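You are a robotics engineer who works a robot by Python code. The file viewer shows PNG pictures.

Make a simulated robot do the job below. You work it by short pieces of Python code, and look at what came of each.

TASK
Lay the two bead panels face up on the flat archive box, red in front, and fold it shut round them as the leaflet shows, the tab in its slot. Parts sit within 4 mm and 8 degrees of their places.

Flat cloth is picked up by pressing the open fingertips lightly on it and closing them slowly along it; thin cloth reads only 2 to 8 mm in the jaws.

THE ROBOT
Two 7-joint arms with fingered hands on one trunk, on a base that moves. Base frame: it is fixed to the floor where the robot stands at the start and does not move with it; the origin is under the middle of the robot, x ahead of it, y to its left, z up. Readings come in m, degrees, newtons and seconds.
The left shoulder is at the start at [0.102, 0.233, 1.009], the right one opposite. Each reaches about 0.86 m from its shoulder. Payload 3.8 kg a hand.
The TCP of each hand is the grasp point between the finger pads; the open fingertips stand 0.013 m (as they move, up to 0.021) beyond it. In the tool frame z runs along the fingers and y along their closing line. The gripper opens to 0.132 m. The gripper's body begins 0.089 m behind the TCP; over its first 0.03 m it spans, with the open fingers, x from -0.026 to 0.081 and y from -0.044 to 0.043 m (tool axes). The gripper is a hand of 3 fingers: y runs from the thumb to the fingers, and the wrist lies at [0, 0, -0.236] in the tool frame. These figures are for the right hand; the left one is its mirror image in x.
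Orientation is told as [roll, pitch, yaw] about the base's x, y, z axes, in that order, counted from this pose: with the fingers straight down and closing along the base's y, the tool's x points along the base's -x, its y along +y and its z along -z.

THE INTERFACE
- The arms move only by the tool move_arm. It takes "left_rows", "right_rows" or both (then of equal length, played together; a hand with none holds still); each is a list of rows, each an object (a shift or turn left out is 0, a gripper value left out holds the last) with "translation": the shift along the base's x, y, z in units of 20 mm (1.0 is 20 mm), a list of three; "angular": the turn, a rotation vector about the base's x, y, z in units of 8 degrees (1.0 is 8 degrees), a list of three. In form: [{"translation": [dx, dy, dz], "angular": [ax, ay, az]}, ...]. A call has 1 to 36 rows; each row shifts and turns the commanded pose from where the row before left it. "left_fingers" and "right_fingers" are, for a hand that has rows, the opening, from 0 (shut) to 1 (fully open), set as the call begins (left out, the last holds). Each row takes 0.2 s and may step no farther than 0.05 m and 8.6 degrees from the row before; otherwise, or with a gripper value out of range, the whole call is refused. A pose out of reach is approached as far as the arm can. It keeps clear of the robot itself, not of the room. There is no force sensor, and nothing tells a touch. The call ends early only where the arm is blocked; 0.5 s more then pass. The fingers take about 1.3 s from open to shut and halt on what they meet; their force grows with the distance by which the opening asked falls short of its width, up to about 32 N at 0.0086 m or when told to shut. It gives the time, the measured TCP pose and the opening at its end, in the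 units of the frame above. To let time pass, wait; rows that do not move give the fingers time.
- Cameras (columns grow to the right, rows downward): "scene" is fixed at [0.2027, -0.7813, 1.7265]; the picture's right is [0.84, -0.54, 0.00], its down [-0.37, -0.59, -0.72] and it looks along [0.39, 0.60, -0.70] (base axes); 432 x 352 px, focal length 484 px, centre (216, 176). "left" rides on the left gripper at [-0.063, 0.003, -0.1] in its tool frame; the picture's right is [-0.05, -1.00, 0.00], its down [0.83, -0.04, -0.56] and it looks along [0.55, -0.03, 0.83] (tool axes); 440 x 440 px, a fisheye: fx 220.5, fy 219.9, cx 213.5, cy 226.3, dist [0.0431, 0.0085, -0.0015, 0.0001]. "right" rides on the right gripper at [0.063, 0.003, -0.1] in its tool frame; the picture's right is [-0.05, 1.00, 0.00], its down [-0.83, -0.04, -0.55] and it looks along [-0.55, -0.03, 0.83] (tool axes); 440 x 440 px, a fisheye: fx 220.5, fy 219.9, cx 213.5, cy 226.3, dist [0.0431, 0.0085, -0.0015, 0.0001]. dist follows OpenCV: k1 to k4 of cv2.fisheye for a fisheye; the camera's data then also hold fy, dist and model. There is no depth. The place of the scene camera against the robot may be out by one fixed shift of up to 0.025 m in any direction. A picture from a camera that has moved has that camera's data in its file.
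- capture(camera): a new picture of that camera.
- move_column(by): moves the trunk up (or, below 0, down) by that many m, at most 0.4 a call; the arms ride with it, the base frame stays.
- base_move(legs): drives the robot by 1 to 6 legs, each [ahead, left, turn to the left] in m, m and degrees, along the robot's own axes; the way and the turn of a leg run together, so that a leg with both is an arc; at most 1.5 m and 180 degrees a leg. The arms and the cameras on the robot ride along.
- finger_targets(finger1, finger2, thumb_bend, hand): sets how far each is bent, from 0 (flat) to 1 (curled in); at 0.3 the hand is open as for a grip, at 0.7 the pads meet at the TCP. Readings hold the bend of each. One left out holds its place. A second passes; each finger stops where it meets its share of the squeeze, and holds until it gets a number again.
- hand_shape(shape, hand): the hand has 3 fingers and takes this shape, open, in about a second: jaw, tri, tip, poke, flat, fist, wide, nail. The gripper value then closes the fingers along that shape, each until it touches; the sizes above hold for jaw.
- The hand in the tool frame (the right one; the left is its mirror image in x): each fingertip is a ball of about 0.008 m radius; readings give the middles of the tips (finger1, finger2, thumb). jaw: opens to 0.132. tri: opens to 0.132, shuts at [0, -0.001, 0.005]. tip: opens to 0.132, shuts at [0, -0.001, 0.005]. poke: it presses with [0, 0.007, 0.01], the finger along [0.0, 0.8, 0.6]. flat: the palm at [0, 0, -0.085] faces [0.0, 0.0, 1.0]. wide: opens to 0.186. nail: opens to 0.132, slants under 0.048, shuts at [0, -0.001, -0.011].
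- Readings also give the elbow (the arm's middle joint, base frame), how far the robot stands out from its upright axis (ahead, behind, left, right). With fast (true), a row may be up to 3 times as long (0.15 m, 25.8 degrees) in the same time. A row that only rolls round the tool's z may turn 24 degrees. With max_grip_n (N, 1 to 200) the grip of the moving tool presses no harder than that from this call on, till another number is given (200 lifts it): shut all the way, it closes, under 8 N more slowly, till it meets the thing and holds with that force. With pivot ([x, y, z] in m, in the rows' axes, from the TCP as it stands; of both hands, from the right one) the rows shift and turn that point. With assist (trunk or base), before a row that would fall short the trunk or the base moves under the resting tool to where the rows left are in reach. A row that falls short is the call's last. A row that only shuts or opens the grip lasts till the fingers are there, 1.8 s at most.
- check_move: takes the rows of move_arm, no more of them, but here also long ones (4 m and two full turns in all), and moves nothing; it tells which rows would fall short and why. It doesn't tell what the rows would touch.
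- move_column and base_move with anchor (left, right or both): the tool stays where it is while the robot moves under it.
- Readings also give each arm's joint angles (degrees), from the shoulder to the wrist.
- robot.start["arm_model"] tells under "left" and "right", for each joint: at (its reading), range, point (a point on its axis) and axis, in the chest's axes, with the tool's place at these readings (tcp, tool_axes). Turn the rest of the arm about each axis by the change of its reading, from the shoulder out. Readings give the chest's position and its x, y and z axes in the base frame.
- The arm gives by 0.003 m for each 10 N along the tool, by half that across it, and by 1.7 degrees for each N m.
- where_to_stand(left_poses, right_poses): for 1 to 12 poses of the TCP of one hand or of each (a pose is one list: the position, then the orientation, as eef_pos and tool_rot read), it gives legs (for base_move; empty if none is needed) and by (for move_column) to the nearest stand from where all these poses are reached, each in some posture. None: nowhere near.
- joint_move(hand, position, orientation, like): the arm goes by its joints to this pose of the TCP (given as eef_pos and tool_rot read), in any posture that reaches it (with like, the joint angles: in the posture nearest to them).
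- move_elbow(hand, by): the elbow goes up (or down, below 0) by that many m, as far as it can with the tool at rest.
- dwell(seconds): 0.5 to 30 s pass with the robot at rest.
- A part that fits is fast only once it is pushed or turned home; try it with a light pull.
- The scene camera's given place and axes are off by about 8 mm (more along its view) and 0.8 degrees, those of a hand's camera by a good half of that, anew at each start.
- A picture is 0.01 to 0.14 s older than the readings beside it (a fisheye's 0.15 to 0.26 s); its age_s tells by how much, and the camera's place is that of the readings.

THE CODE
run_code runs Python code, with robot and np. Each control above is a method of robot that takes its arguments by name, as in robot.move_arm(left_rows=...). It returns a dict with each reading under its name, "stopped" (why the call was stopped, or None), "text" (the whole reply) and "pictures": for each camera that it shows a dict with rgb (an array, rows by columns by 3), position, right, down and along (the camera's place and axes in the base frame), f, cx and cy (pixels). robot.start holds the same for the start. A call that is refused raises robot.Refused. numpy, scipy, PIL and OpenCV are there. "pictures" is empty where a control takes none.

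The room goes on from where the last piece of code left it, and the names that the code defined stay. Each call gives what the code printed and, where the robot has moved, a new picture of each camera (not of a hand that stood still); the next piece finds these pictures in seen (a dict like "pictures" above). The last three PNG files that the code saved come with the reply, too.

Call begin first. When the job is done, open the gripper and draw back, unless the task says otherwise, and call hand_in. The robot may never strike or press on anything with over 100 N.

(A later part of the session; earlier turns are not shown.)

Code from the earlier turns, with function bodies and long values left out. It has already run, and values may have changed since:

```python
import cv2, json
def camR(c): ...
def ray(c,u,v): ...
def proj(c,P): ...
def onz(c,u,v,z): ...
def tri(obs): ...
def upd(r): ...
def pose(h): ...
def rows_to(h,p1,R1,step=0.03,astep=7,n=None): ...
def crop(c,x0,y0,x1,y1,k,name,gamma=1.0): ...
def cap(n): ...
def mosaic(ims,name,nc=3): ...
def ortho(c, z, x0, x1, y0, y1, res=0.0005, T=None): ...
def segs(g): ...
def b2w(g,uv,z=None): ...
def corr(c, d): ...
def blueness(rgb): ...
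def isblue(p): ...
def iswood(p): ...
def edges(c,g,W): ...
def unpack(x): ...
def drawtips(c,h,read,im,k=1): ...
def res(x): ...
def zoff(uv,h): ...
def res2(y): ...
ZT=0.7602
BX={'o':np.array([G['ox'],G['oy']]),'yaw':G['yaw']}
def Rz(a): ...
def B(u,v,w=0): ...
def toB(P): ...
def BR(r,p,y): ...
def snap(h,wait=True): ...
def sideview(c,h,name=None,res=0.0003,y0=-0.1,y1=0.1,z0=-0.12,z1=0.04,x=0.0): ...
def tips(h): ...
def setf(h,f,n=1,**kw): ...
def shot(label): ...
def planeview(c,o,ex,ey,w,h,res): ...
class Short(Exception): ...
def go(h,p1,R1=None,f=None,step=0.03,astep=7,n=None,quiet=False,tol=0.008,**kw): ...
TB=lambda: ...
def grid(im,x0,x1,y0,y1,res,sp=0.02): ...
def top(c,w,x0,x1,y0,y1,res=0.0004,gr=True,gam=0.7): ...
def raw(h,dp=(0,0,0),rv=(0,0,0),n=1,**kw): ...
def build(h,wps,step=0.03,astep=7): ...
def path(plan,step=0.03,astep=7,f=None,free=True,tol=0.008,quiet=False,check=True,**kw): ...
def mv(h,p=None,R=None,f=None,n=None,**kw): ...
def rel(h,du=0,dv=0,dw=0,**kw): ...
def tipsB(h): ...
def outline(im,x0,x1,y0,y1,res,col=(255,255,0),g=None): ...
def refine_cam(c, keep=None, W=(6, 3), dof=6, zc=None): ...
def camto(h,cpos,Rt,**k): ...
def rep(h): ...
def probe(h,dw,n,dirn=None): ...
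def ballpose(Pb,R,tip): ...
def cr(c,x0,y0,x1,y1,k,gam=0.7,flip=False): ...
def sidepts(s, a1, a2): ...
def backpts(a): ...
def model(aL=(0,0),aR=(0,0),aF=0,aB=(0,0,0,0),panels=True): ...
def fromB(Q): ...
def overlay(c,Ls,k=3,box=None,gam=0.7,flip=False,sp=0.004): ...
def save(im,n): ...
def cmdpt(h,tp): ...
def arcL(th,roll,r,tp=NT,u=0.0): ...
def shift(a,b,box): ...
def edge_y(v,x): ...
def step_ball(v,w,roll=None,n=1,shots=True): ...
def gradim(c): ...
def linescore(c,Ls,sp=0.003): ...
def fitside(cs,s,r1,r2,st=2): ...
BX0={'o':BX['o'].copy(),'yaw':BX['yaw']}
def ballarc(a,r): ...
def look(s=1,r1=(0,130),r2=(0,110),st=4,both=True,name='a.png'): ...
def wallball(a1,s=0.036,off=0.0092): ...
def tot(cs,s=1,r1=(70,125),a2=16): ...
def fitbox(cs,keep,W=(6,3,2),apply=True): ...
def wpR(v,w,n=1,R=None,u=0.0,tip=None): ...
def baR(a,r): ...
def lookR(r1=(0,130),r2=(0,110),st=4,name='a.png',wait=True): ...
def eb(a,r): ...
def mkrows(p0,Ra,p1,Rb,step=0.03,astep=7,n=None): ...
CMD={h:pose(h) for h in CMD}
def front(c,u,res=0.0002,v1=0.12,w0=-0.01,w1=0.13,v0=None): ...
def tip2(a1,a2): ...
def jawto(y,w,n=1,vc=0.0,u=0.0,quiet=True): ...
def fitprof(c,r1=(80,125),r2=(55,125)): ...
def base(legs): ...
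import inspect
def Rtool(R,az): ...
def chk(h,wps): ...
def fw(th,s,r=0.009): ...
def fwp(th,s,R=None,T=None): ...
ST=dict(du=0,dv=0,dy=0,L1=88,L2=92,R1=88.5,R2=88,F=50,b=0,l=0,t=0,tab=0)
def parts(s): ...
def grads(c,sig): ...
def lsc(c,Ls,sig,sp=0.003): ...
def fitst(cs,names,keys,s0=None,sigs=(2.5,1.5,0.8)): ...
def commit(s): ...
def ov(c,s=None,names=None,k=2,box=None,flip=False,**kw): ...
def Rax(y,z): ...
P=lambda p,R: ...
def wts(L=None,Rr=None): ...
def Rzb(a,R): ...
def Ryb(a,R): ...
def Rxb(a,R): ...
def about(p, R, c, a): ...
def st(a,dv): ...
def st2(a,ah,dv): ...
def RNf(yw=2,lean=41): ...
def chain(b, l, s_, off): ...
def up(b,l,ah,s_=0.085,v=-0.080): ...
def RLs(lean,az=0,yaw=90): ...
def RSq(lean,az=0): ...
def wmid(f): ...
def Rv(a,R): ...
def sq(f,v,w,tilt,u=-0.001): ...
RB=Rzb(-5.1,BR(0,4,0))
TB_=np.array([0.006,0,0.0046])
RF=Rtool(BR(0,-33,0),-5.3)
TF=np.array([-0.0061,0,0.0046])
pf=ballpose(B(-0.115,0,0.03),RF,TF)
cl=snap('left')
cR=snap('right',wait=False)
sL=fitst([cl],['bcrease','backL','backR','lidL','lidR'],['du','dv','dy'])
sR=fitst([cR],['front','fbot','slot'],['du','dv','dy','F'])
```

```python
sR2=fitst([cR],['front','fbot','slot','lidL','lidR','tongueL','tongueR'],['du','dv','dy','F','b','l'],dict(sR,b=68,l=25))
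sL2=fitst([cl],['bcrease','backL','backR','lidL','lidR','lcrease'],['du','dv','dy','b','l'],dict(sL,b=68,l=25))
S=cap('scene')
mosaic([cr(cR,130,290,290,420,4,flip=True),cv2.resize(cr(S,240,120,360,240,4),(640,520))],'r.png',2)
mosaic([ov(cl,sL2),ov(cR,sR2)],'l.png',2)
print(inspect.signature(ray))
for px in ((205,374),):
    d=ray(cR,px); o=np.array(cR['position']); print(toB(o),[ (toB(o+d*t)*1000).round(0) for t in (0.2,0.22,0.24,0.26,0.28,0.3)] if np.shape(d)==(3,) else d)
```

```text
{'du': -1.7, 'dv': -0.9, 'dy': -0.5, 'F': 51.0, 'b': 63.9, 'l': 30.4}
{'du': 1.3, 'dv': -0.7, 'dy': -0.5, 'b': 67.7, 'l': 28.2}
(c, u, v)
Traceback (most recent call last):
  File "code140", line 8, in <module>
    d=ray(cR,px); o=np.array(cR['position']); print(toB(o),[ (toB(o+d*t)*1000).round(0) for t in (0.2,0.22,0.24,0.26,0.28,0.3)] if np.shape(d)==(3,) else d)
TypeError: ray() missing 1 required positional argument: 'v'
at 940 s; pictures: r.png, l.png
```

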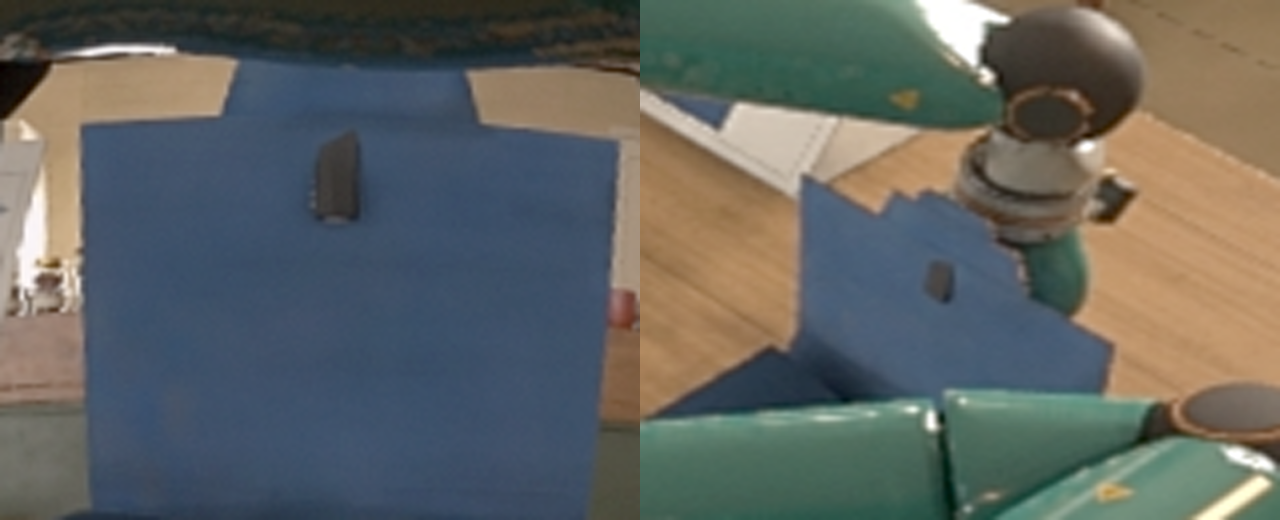

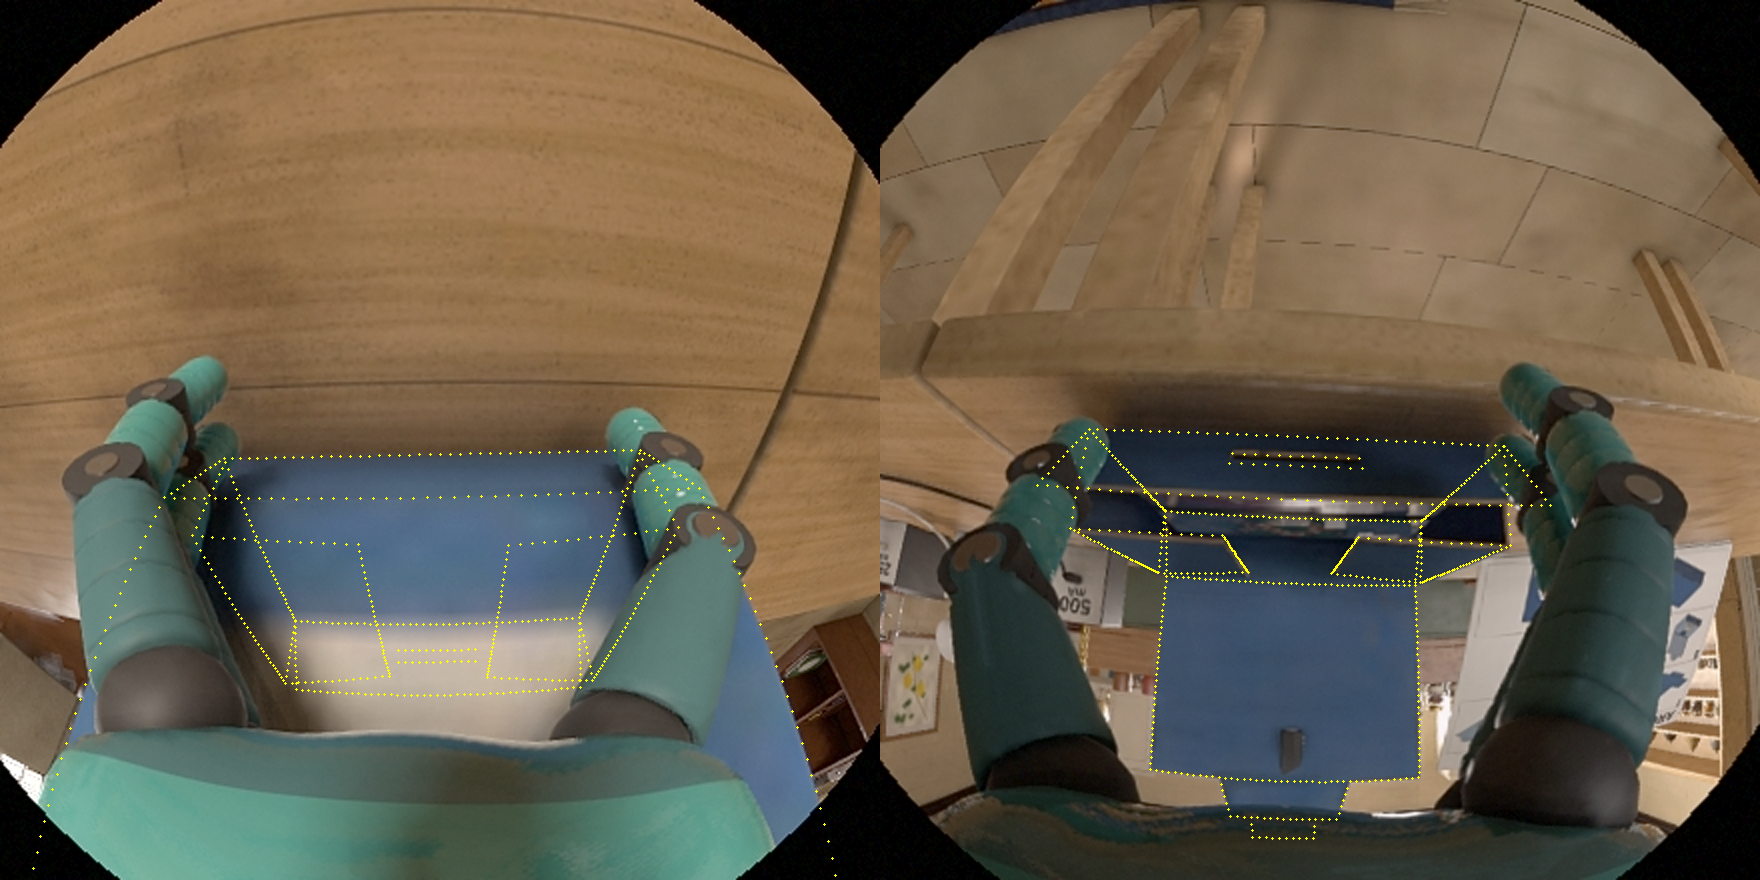

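```python
commit(dict(sR2,du=0,dv=-0.8,dy=-0.5,b=66,l=29))
def bw(th,s_,r=0.009):
    t=np.radians(th); return np.array([0.066,0.001])+s_*np.array([np.cos(t),np.sin(t)])+r*np.array([np.sin(t),-np.cos(t)])
def bwp(th,s_): q=bw(th,s_); return ballpose(B(q[0],0,q[1]),RB,TB_)
path({'left':[(bwp(62,0.036),RB,3)],'right':[(fwp(46,0.037),RF,3)]},free=False)
N=8
path({'left':[(bwp(62+(90-62)*i/N,0.036-0.003*i/N),RB,1) for i in range(1,N+1)],'right':[(fwp(46+(90-46)*i/N,0.037-0.004*i/N),RF,1) for i in range(1,N+1)]},free=False)
print((tipsB('left')*1000).round(1),(tipsB('right')*1000).round(1))
cl=snap('left'); cR=snap('right',wait=False)
sL=fitst([cl],['bcrease','backL','backR','lidL','lidR','lcrease'],['du','dv','dy','b','l'],dict(ST,b=88))
sR=fitst([cR],['front','fbot','slot','lidL','lidR'],['du','dv','dy','F','b'],dict(ST,b=88,F=87))
mosaic([ov(cl,sL),ov(cR,sR)],'l.png',2)
```

```text
left B [97.4 -0.2 32.9] [ 0.   4.  -4.9] gap 0.116 err [0.3 0.3 0.2] [ 0.   0.  -0.3] elb [-66. 236. 280.]
right B [-105.2   -0.2   22.6] [ -3.5 -32.9   6.8] gap 0.1102 err [-0.7  0.4  0.7] [-0.  -0.1 -0. ] elb [ -61. -239.  293.]
left B [82.6 -0.  38.8] [-0.   4.  -4.7] gap 0.1161 err [1.3 0.5 0.6] [ 0.   0.  -0.1] elb [-67. 248. 281.]
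right B [-82.5   0.9  35.4] [ -3.3 -32.8   6.5] gap 0.1119 err [-1.1  1.5  0.9] [ 0.1  0.1 -0.2] elb [ -63. -248.  311.]
[[ 99.5  64.5  32.3]
 [ 75.9  67.4  33.5]
 [ 76.6 -67.2  34.7]] [[-94.9  62.9  22. ]
 [-74.7  66.4  34.7]
 [-74.2 -65.2  35.5]]
{'du': 1.6, 'dv': 1.8, 'dy': 0.2, 'b': 80.5, 'l': 34.0}
{'du': -0.4, 'dv': 0.8, 'dy': 1.1, 'F': 86.7, 'b': 88.4}
at 943 s; pictures: scene, right, left, l.png
```

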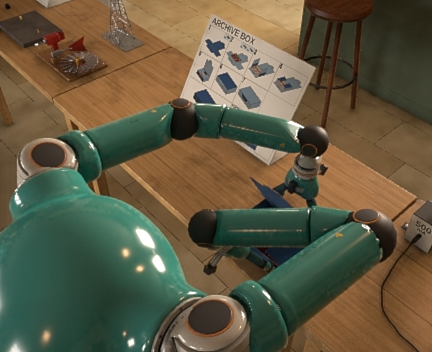

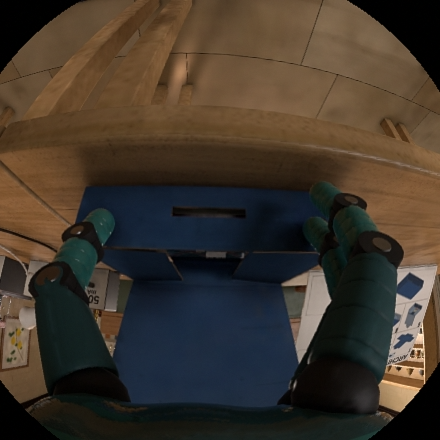

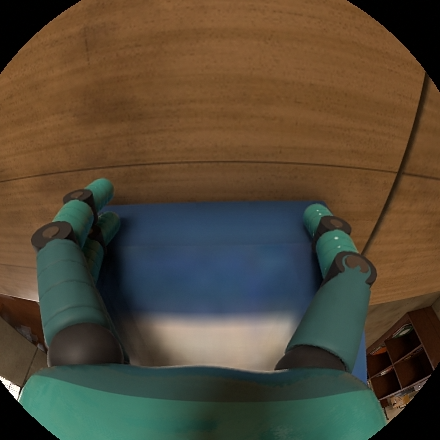

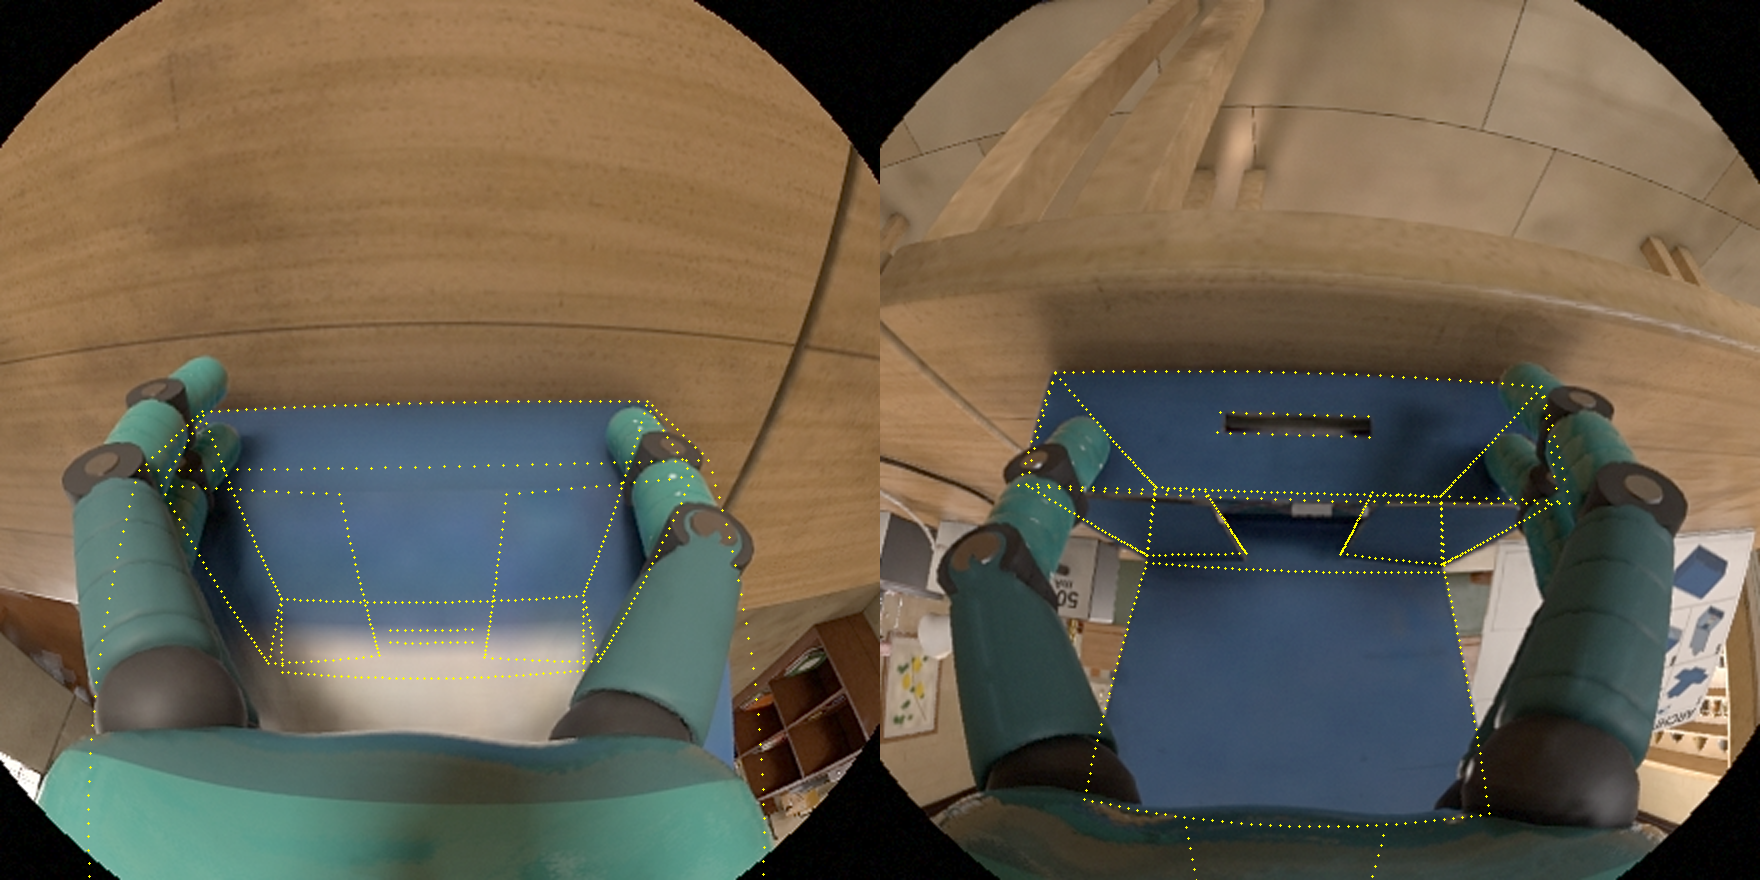

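```python
for i in range(3):
    path({'left':[(CMD['left'][0]+Rz(BX['yaw'])@[-0.0012,0,0],None,1)],'right':[(CMD['right'][0]+Rz(BX['yaw'])@[0.0012,0,0],None,1)]},free=False)
    cR=snap('right')
    sR=fitst([cR],['front','fbot','slot','lidL','lidR'],['du','dv','dy','F','b'],dict(sR))
cl=snap('left',wait=False)
mosaic([ov(cl,sR),ov(cR,sR)],'l.png',2)
```

```text
left B [82.1 -0.1 38.2] [ 0.1  4.  -4.6] gap 0.115 err [2.  0.4 0. ] [ 0.1 -0.   0. ] elb [-66. 248. 281.]
right B [-81.   -1.4  34.2] [ -3.4 -32.8   6.5] gap 0.1118 err [-0.8 -0.8 -0.3] [ 0.   0.  -0.3] elb [ -63. -249.  312.]
{'du': -1.4, 'dv': 0.2, 'dy': 1.2, 'F': 85.7, 'b': 88.4}
left B [81.8 -0.3 38.4] [ 0.1  3.9 -4.4] gap 0.1152 err [2.9 0.2 0.2] [ 0.1 -0.1  0.2] elb [-67. 250. 281.]
right B [-80.9  -1.1  34.2] [ -3.4 -32.7   6.4] gap 0.1118 err [-1.9 -0.5 -0.3] [ 0.   0.1 -0.4] elb [ -63. -252.  314.]
{'du': -2.9, 'dv': -0.1, 'dy': 1.3, 'F': 84.8, 'b': 88.2}
left B [80.8 -0.5 38.7] [ 0.2  3.8 -4.2] gap 0.1161 err [ 3.1 -0.   0.5] [ 0.2 -0.2  0.4] elb [-67. 250. 281.]
right B [-81.4  -1.3  34.4] [ -3.4 -32.7   6.3] gap 0.113 err [-3.6 -0.7 -0.1] [ 0.   0.1 -0.5] elb [ -63. -252.  314.]
{'du': -3.4, 'dv': 0.7, 'dy': 1.4, 'F': 85.1, 'b': 88.1}
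at 946 s; pictures: scene, l.png
```

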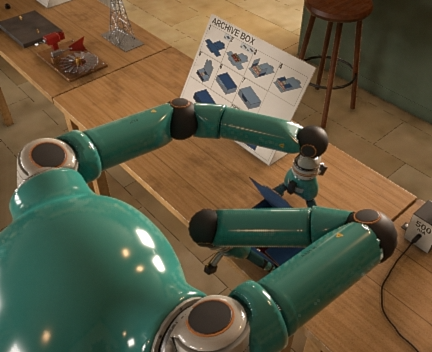

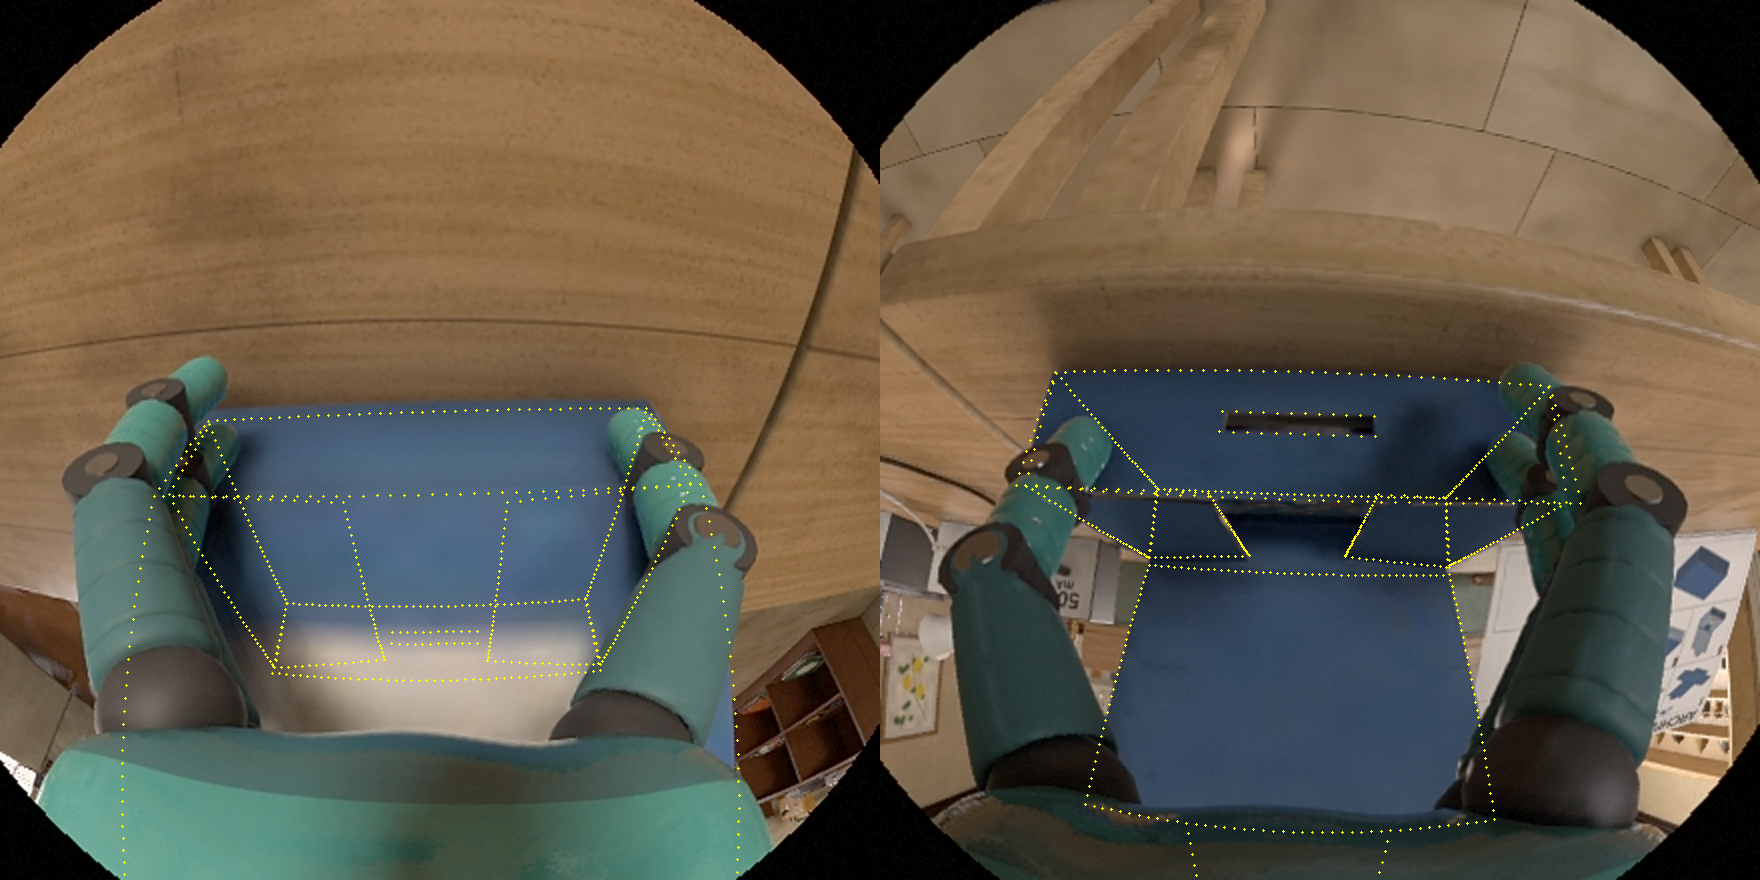

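```python
def both(du,dv,n,sq_=0,**kw):
    d=Rz(BX['yaw'])
    return path({'left':[(CMD['left'][0]+d@[du-sq_,dv,0],None,n)],'right':[(CMD['right'][0]+d@[du+sq_,dv,0],None,n)]},free=False,**kw)
both(0,0,1,sq_=-0.001)
print(toB(np.r_[BX0['o'],ZT]))
for du in (0.035,0.025,0.015):
    try:
        both(du,0.033,14); moved=(du,0.033); break
    except Short as e: print(du,str(e)[:150])
BX['o']=B(moved[0],moved[1])[:2]; BX['yaw']+=0.7
upd(robot.dwell(seconds=30)); upd(robot.dwell(seconds=30))
cl=snap('left',wait=False); cR=snap('right',wait=False); rep('left'); rep('right')
sR=fitst([cR],['front','fbot','slot','lidL','lidR'],['du','dv','dy','F','b'],dict(ST,b=89,F=88))
mosaic([ov(cl,sR),ov(cR,sR)],'l.png',2)
```

```text
left B [80.7 -0.4 38.7] [ 0.2  3.9 -4.3] gap 0.1149 err [2.1 0.1 0.5] [ 0.2 -0.1  0.3] elb [-68. 249. 279.]
right B [-81.8  -2.2  33.1] [ -3.3 -32.7   6.3] gap 0.1127 err [-3.  -1.5 -1.4] [ 0.1  0.2 -0.4] elb [ -62. -248.  314.]
[0.037  0.0364 0.    ]
left B [115.6  34.1  37.9] [ 0.1  3.9 -4.2] gap 0.1162 err [ 1.9  1.6 -0.3] [ 0.1 -0.1  0.4] elb [-64. 256. 287.]
right B [-46.4  31.8  33.3] [ -3.4 -32.5   6.4] gap 0.1121 err [-2.6 -0.6 -1.2] [-0.   0.3 -0.4] elb [ -63. -233.  311.]
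left B [80.6 -0.  38. ] [-0.1  3.9 -5. ] gap 0.1162 err [ 1.9  1.5 -0.2] [-0.1 -0.1  0.3] elb [-97. 224. 287.]
right B [-81.1  -0.4  35.1] [ -3.3 -32.6   5.5] gap 0.1128 err [-2.3 -0.8  0.6] [ 0.1  0.3 -0.5] elb [-101. -265.  311.]
{'du': -1.6, 'dv': -0.6, 'dy': 0.7, 'F': 85.7, 'b': 88.3}
at 1010 s; pictures: scene, right, left, l.png
```

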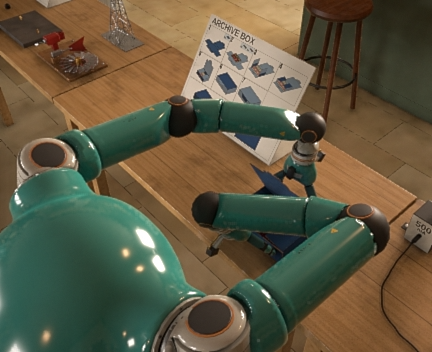

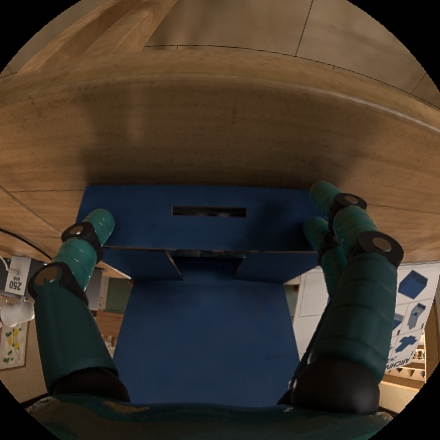

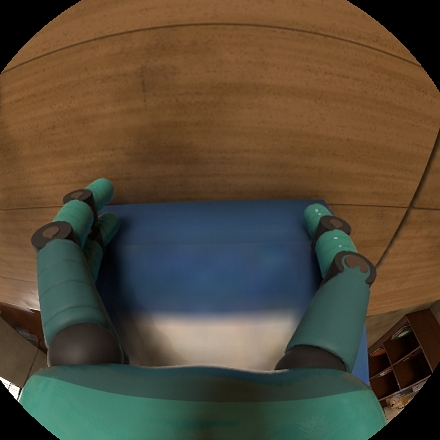

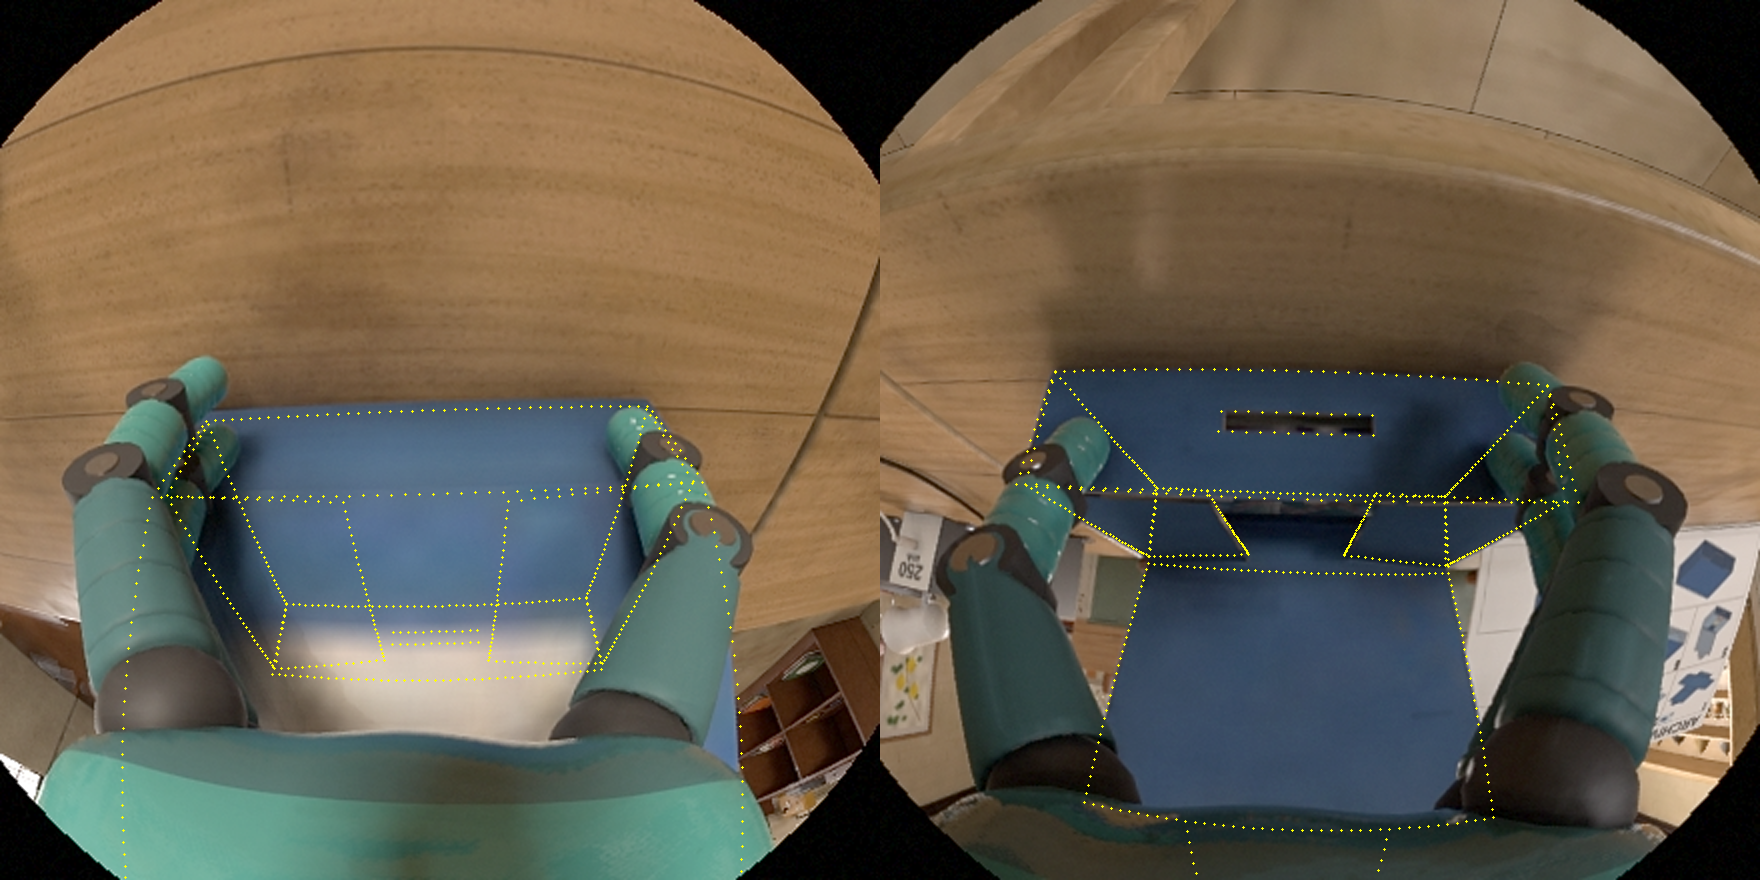

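```python
BX['yaw']+=0.3
RB=Rzb(-5.1,BR(0,4,0)); RF=Rtool(BR(0,-33,0),-5.3)
N=8
path({'left':[(bwp(90-(90-55)*i/N,0.033+0.004*i/N),RB,1) for i in range(1,N+1)],'right':[(fwp(90-(90-50)*i/N,0.033+0.004*i/N),RF,1) for i in range(1,N+1)]},free=False)
path({'left':[(CMD['left'][0]+Rz(BX['yaw'])@[0.012,0,0.0],None,2)],'right':[(CMD['right'][0]+Rz(BX['yaw'])@[-0.015,0,0.025],None,2)]})
cl=snap('left'); cR=snap('right',wait=False)
sL=fitst([cl],['bcrease','backL','backR','lidL','lidR','lcrease'],['du','dv','dy','b','l'],dict(ST,b=68))
sR=fitst([cR],['front','fbot','slot','lidL','lidR','Lflap','Rflap'],['du','dv','dy','F','b'],dict(ST,b=68,F=66))
mosaic([ov(cl,sL),ov(cR,sR)],'l.png',2)
```

```text
left B [101.9  -0.5  31.4] [ 0.3  3.9 -5.2] gap 0.1161 err [1.  0.1 1.1] [ 0.3 -0.1 -0.1] elb [-100.  205.  280.]
right B [-103.3   -1.6   23.5] [ -3.3 -32.6   6.4] gap 0.112 err [-0.2 -1.  -0.6] [0.1 0.3 0.2] elb [-105. -262.  300.]
left B [113.6   0.4  30.7] [ 0.2  3.9 -5.2] gap 0.1161 err [0.7 1.  0.4] [ 0.2 -0.1 -0.1] elb [-101.  188.  289.]
right B [-116.9   -0.3   50.5] [ -3.3 -32.6   6.4] gap 0.112 err [1.2 0.3 1.4] [0.1 0.3 0.2] elb [-102. -253.  320.]
{'du': 1.4, 'dv': -0.3, 'dy': -0.3, 'b': 68.9, 'l': 28.3}
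{'du': -3.9, 'dv': 0.8, 'dy': -0.0, 'F': 70.1, 'b': 64.7}
at 1014 s; pictures: scene, right, left, l.png
```

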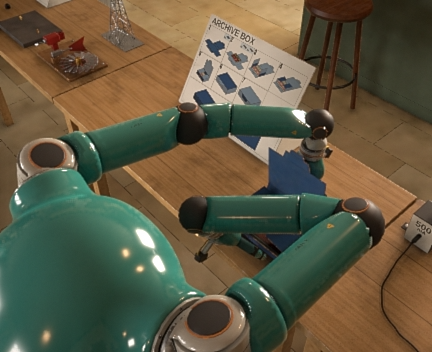

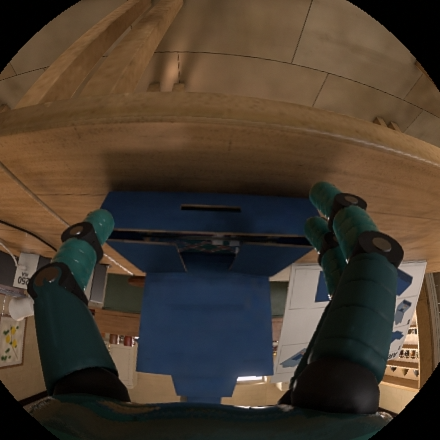

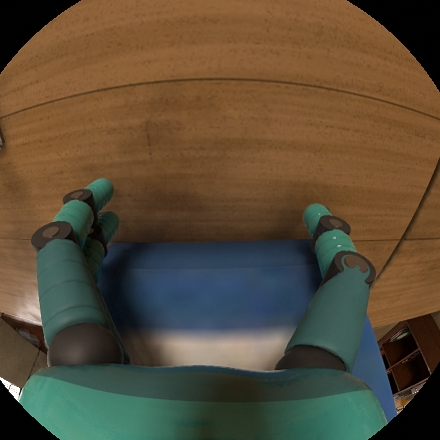

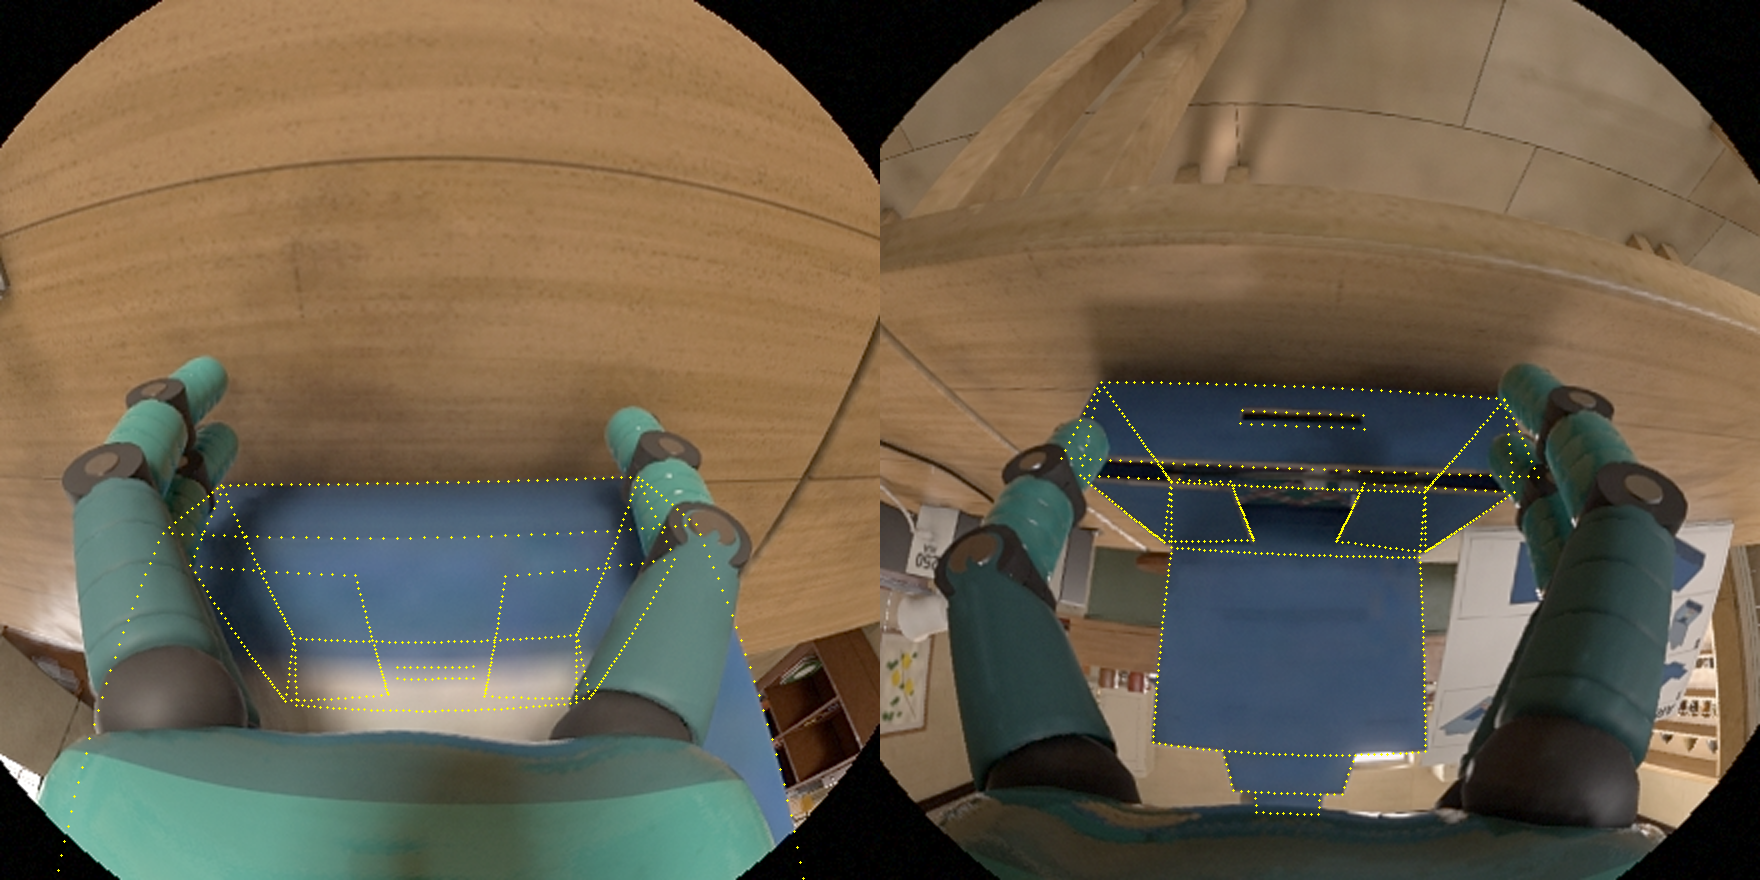

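```python
commit(dict(ST,du=-0.5,dv=0,dy=-0.2,b=67,l=28,F=71))
RF=Rtool(BR(0,-33,0),-5.3)
def lp(b,l,s_,pit,off=0.009,v=0):
    q=chain(b,l,s_,off); R=Rzb(-5.1,BR(0,pit,0)); return (ballpose(B(q[0],v,q[1]),R,TB_),R)
mv('right',fwp(68,0.035),RF,step=0.008)
mv('left',ballpose(B(0.112,0,0.135),RB,TB_),RB,step=0.02)
pl=[lp(67,28,0.092,4,off=0.014)+(3,)]+[lp(b,l,s_,pit)+(1,) for b,l,s_,pit in ((69,29,0.092,4),(73,31,0.091,4),(77,33,0.090,3),(81,35,0.089,3),(85,37,0.088,2),(88,40,0.087,2),(89,45,0.086,1),(89,51,0.085,0),(89,57,0.084,0))]
path({'left':pl},free=False)
cl=snap('left'); cR=snap('right',wait=False)
sR=fitst([cR],['front','fbot','slot','lidL','lidR','Lflap','Rflap'],['du','dv','dy','F','b','l'],dict(ST,b=88,l=57,F=70,du=-3))
mosaic([ov(cl,sR),ov(cR,sR)],'l.png',2)
```

```text
right B [-93.1  -1.5  30.6] [ -3.4 -32.6   6.5] gap 0.1118 err [ 0.7 -0.9 -0. ] [0.  0.2 0.2] elb [-103. -264.  308.]
left B [118.8  -0.1 139.7] [ 0.2  3.9 -5. ] gap 0.1161 err [0.5 0.4 0.5] [ 0.2 -0.1 -0.1] elb [-98. 180. 344.]
left B [  8.8  -1.1 105.9] [ 0.  -0.3 -5.2] gap 0.1154 err [ 0.6 -0.6 -1.3] [-0.  -0.3 -0.1] elb [-100.  276.  316.]
{'du': -2.7, 'dv': 0.5, 'dy': -0.0, 'F': 67.7, 'b': 86.4, 'l': 61.4}
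at 1020 s; pictures: scene, right, left, l.png
```

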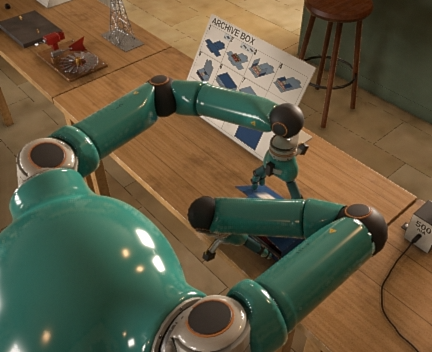

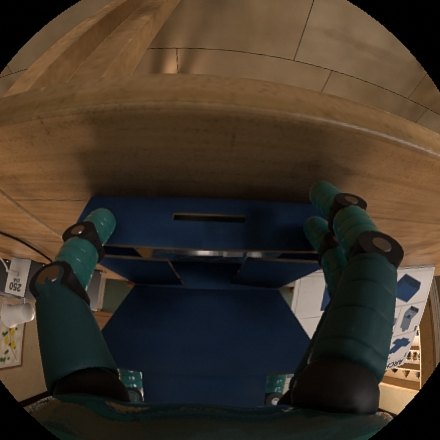

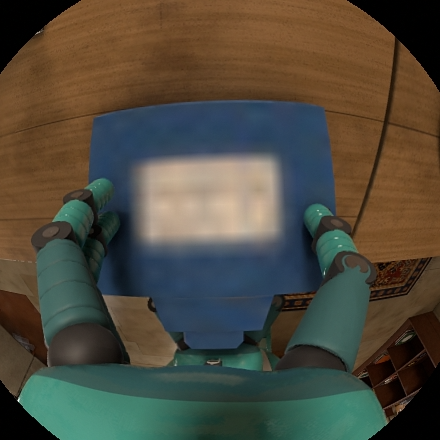

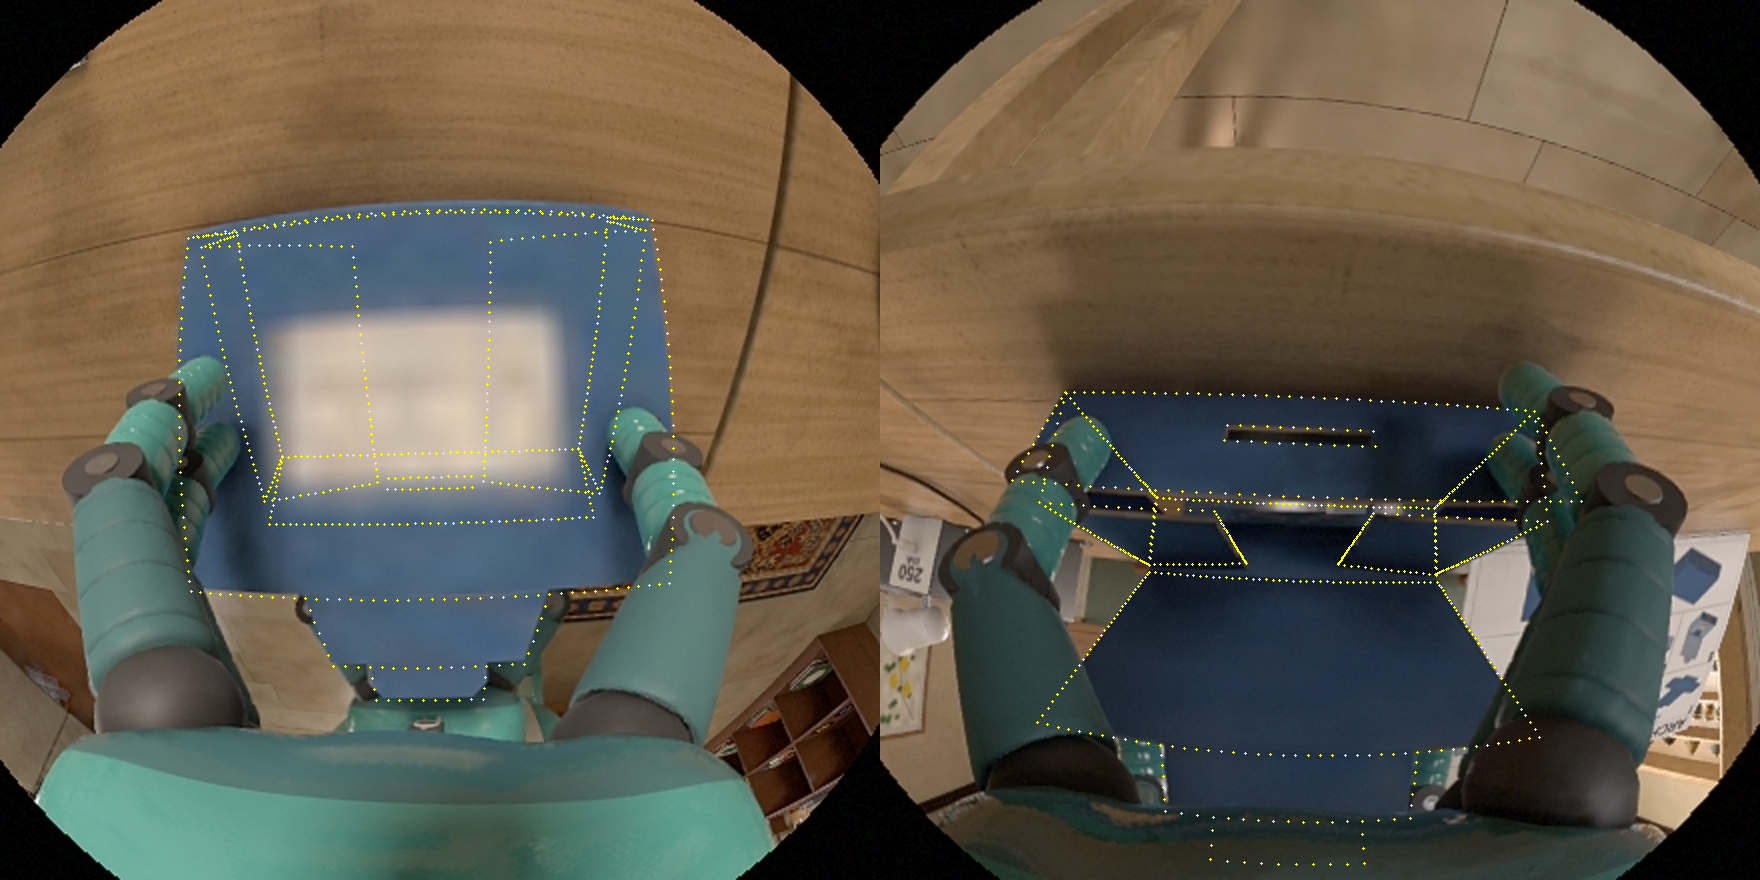

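```python
pl=[lp(b,l,s_,pit)+(1,) for b,l,s_,pit in ((89,63,0.0835,-1),(89,69,0.083,-2),(89,75,0.0825,-3),(89,80,0.082,-3),(89,84,0.0815,-3),(89,87,0.0815,-3),(89,90,0.081,-3))]
path({'left':pl},free=False)
probe('left',-0.0018,4)
print((tipsB('left')*1000).round(1))
cl=snap('left'); cR=snap('right',wait=False)
sL=fitst([cl],['lidL','lidR','lcrease','tongueL','tongueR','tab'],['du','dv','dy','l'],dict(ST,b=89,l=91,F=70))
sR=fitst([cR],['front','fbot','slot','tongueL','tongueR','tab'],['du','dv','dy','F','l'],dict(ST,b=89,l=91,F=70,du=-3))
mosaic([ov(cl,sL),ov(cR,sR)],'l.png',2)
```

```text
left B [-7.7 -1.8 62.6] [ 0.  -3.  -5.3] gap 0.1147 err [ 0.6 -1.3 -0.9] [ 0.   0.  -0.2] elb [-103.  286.  292.]
cmd [-8.3 -0.5 61.7] err [ 0.8 -1.4  0.3] [ 0.1 -0.  -0.2] tips [[65.7, 5.7], [66.0, 4.4], [-66.5, 4.3]] [0.35, 0.35, 0.35]
cmd [-8.3 -0.5 59.9] err [ 0.6 -0.6  0.6] [ 0.2 -0.   0. ] tips [[65.7, 5.7], [66.8, 4.9], [-66.5, 4.3]] [0.35, 0.34, 0.35]
cmd [-8.3 -0.5 58.1] err [ 1.3 -1.5  1.9] [ 0.3 -0.1 -0.1] tips [[65.7, 5.7], [66.2, 5.2], [-66.5, 4.3]] [0.35, 0.35, 0.35]
cmd [-8.3 -0.5 56.3] err [ 1.2 -1.9  3.6] [ 0.3 -0.1 -0.1] tips [[65.7, 5.7], [67.0, 6.0], [-66.8, 5.2]] [0.35, 0.35, 0.35]
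[[ 11.1  62.   55.2]
 [-12.6  65.4  53.6]
 [-12.7 -68.9  54.4]]
{'du': -0.4, 'dv': 1.0, 'dy': 0.3, 'l': 92.1}
{'du': -3.2, 'dv': -0.2, 'dy': -0.2, 'F': 71.0, 'l': 91.6}
at 1025 s; pictures: scene, left, l.png
```

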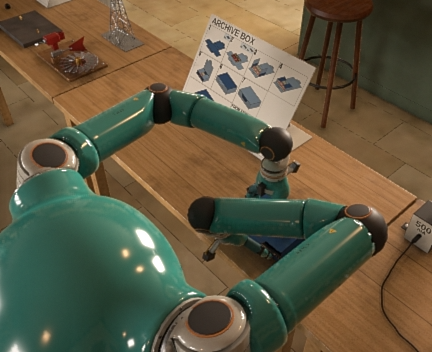

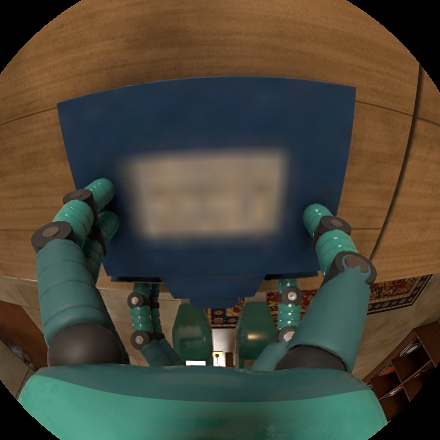

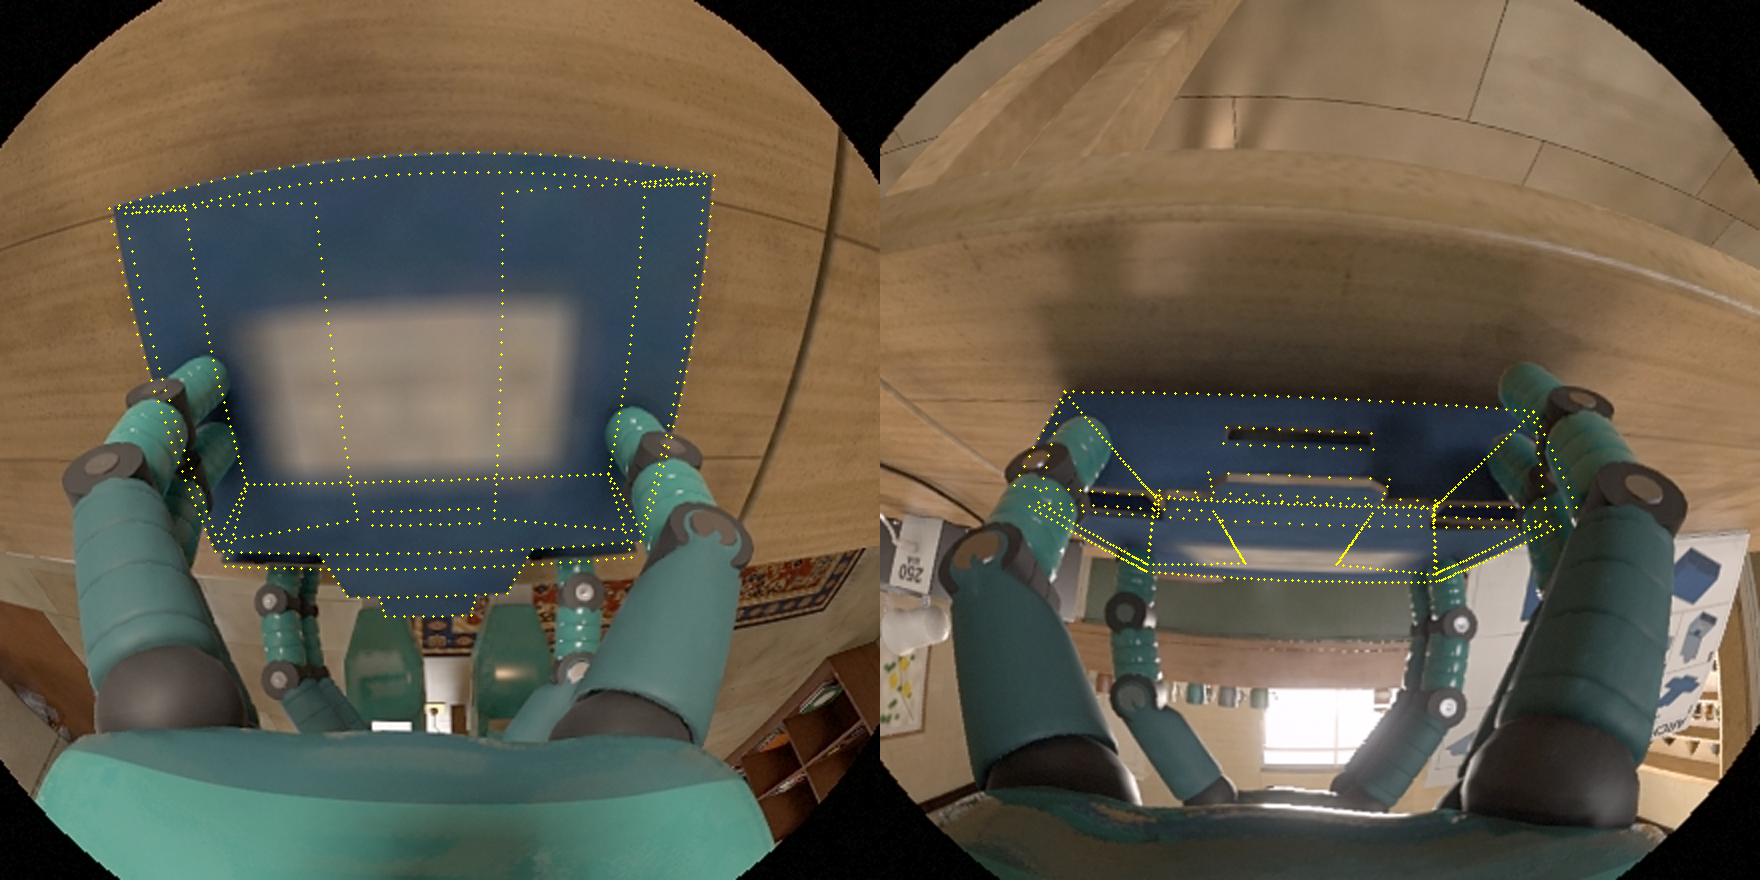

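```python
probe('left',0.0012,1)
path({'right':[(fwp(th,0.034),RF,1) for th in (72,76,80,83,86,88)]},free=False); rep('left')
cl=snap('left'); cR=snap('right',wait=False)
sL=fitst([cl],['lidL','lidR','lcrease','tongueL','tongueR','tab'],['du','dv','dy','l'],sL)
sR=fitst([cR],['front','fbot','slot','tongueL','tongueR','tab'],['du','dv','dy','F','l'],dict(sR,F=85))
mosaic([ov(cl,sL),ov(cR,sR)],'l.png',2)
```

```text
cmd [-8.3 -0.5 57.5] err [ 2.1 -0.9  3.7] [ 0.5 -0.2 -0.1] tips [[65.7, 5.7], [65.7, 5.3], [-67.1, 4.5]] [0.35, 0.35, 0.35]
right B [-83.3  -0.2  35.5] [ -3.3 -32.7   5.9] gap 0.1122 err [-0.7  0.3  0.3] [ 0.1  0.2 -0.3] elb [-101. -267.  314.]
left B [-8.9 -1.  60.3] [ 0.3 -3.1 -5.3] gap 0.1156 err [-0.6 -0.5  2.8] [ 0.3 -0.1 -0.2] elb [-102.  288.  292.]
{'du': -0.5, 'dv': 0.9, 'dy': 0.3, 'l': 92.0}
{'du': -4.7, 'dv': -0.8, 'dy': 0.6, 'F': 91.3, 'l': 91.7}
at 1028 s; pictures: scene, right, l.png
```

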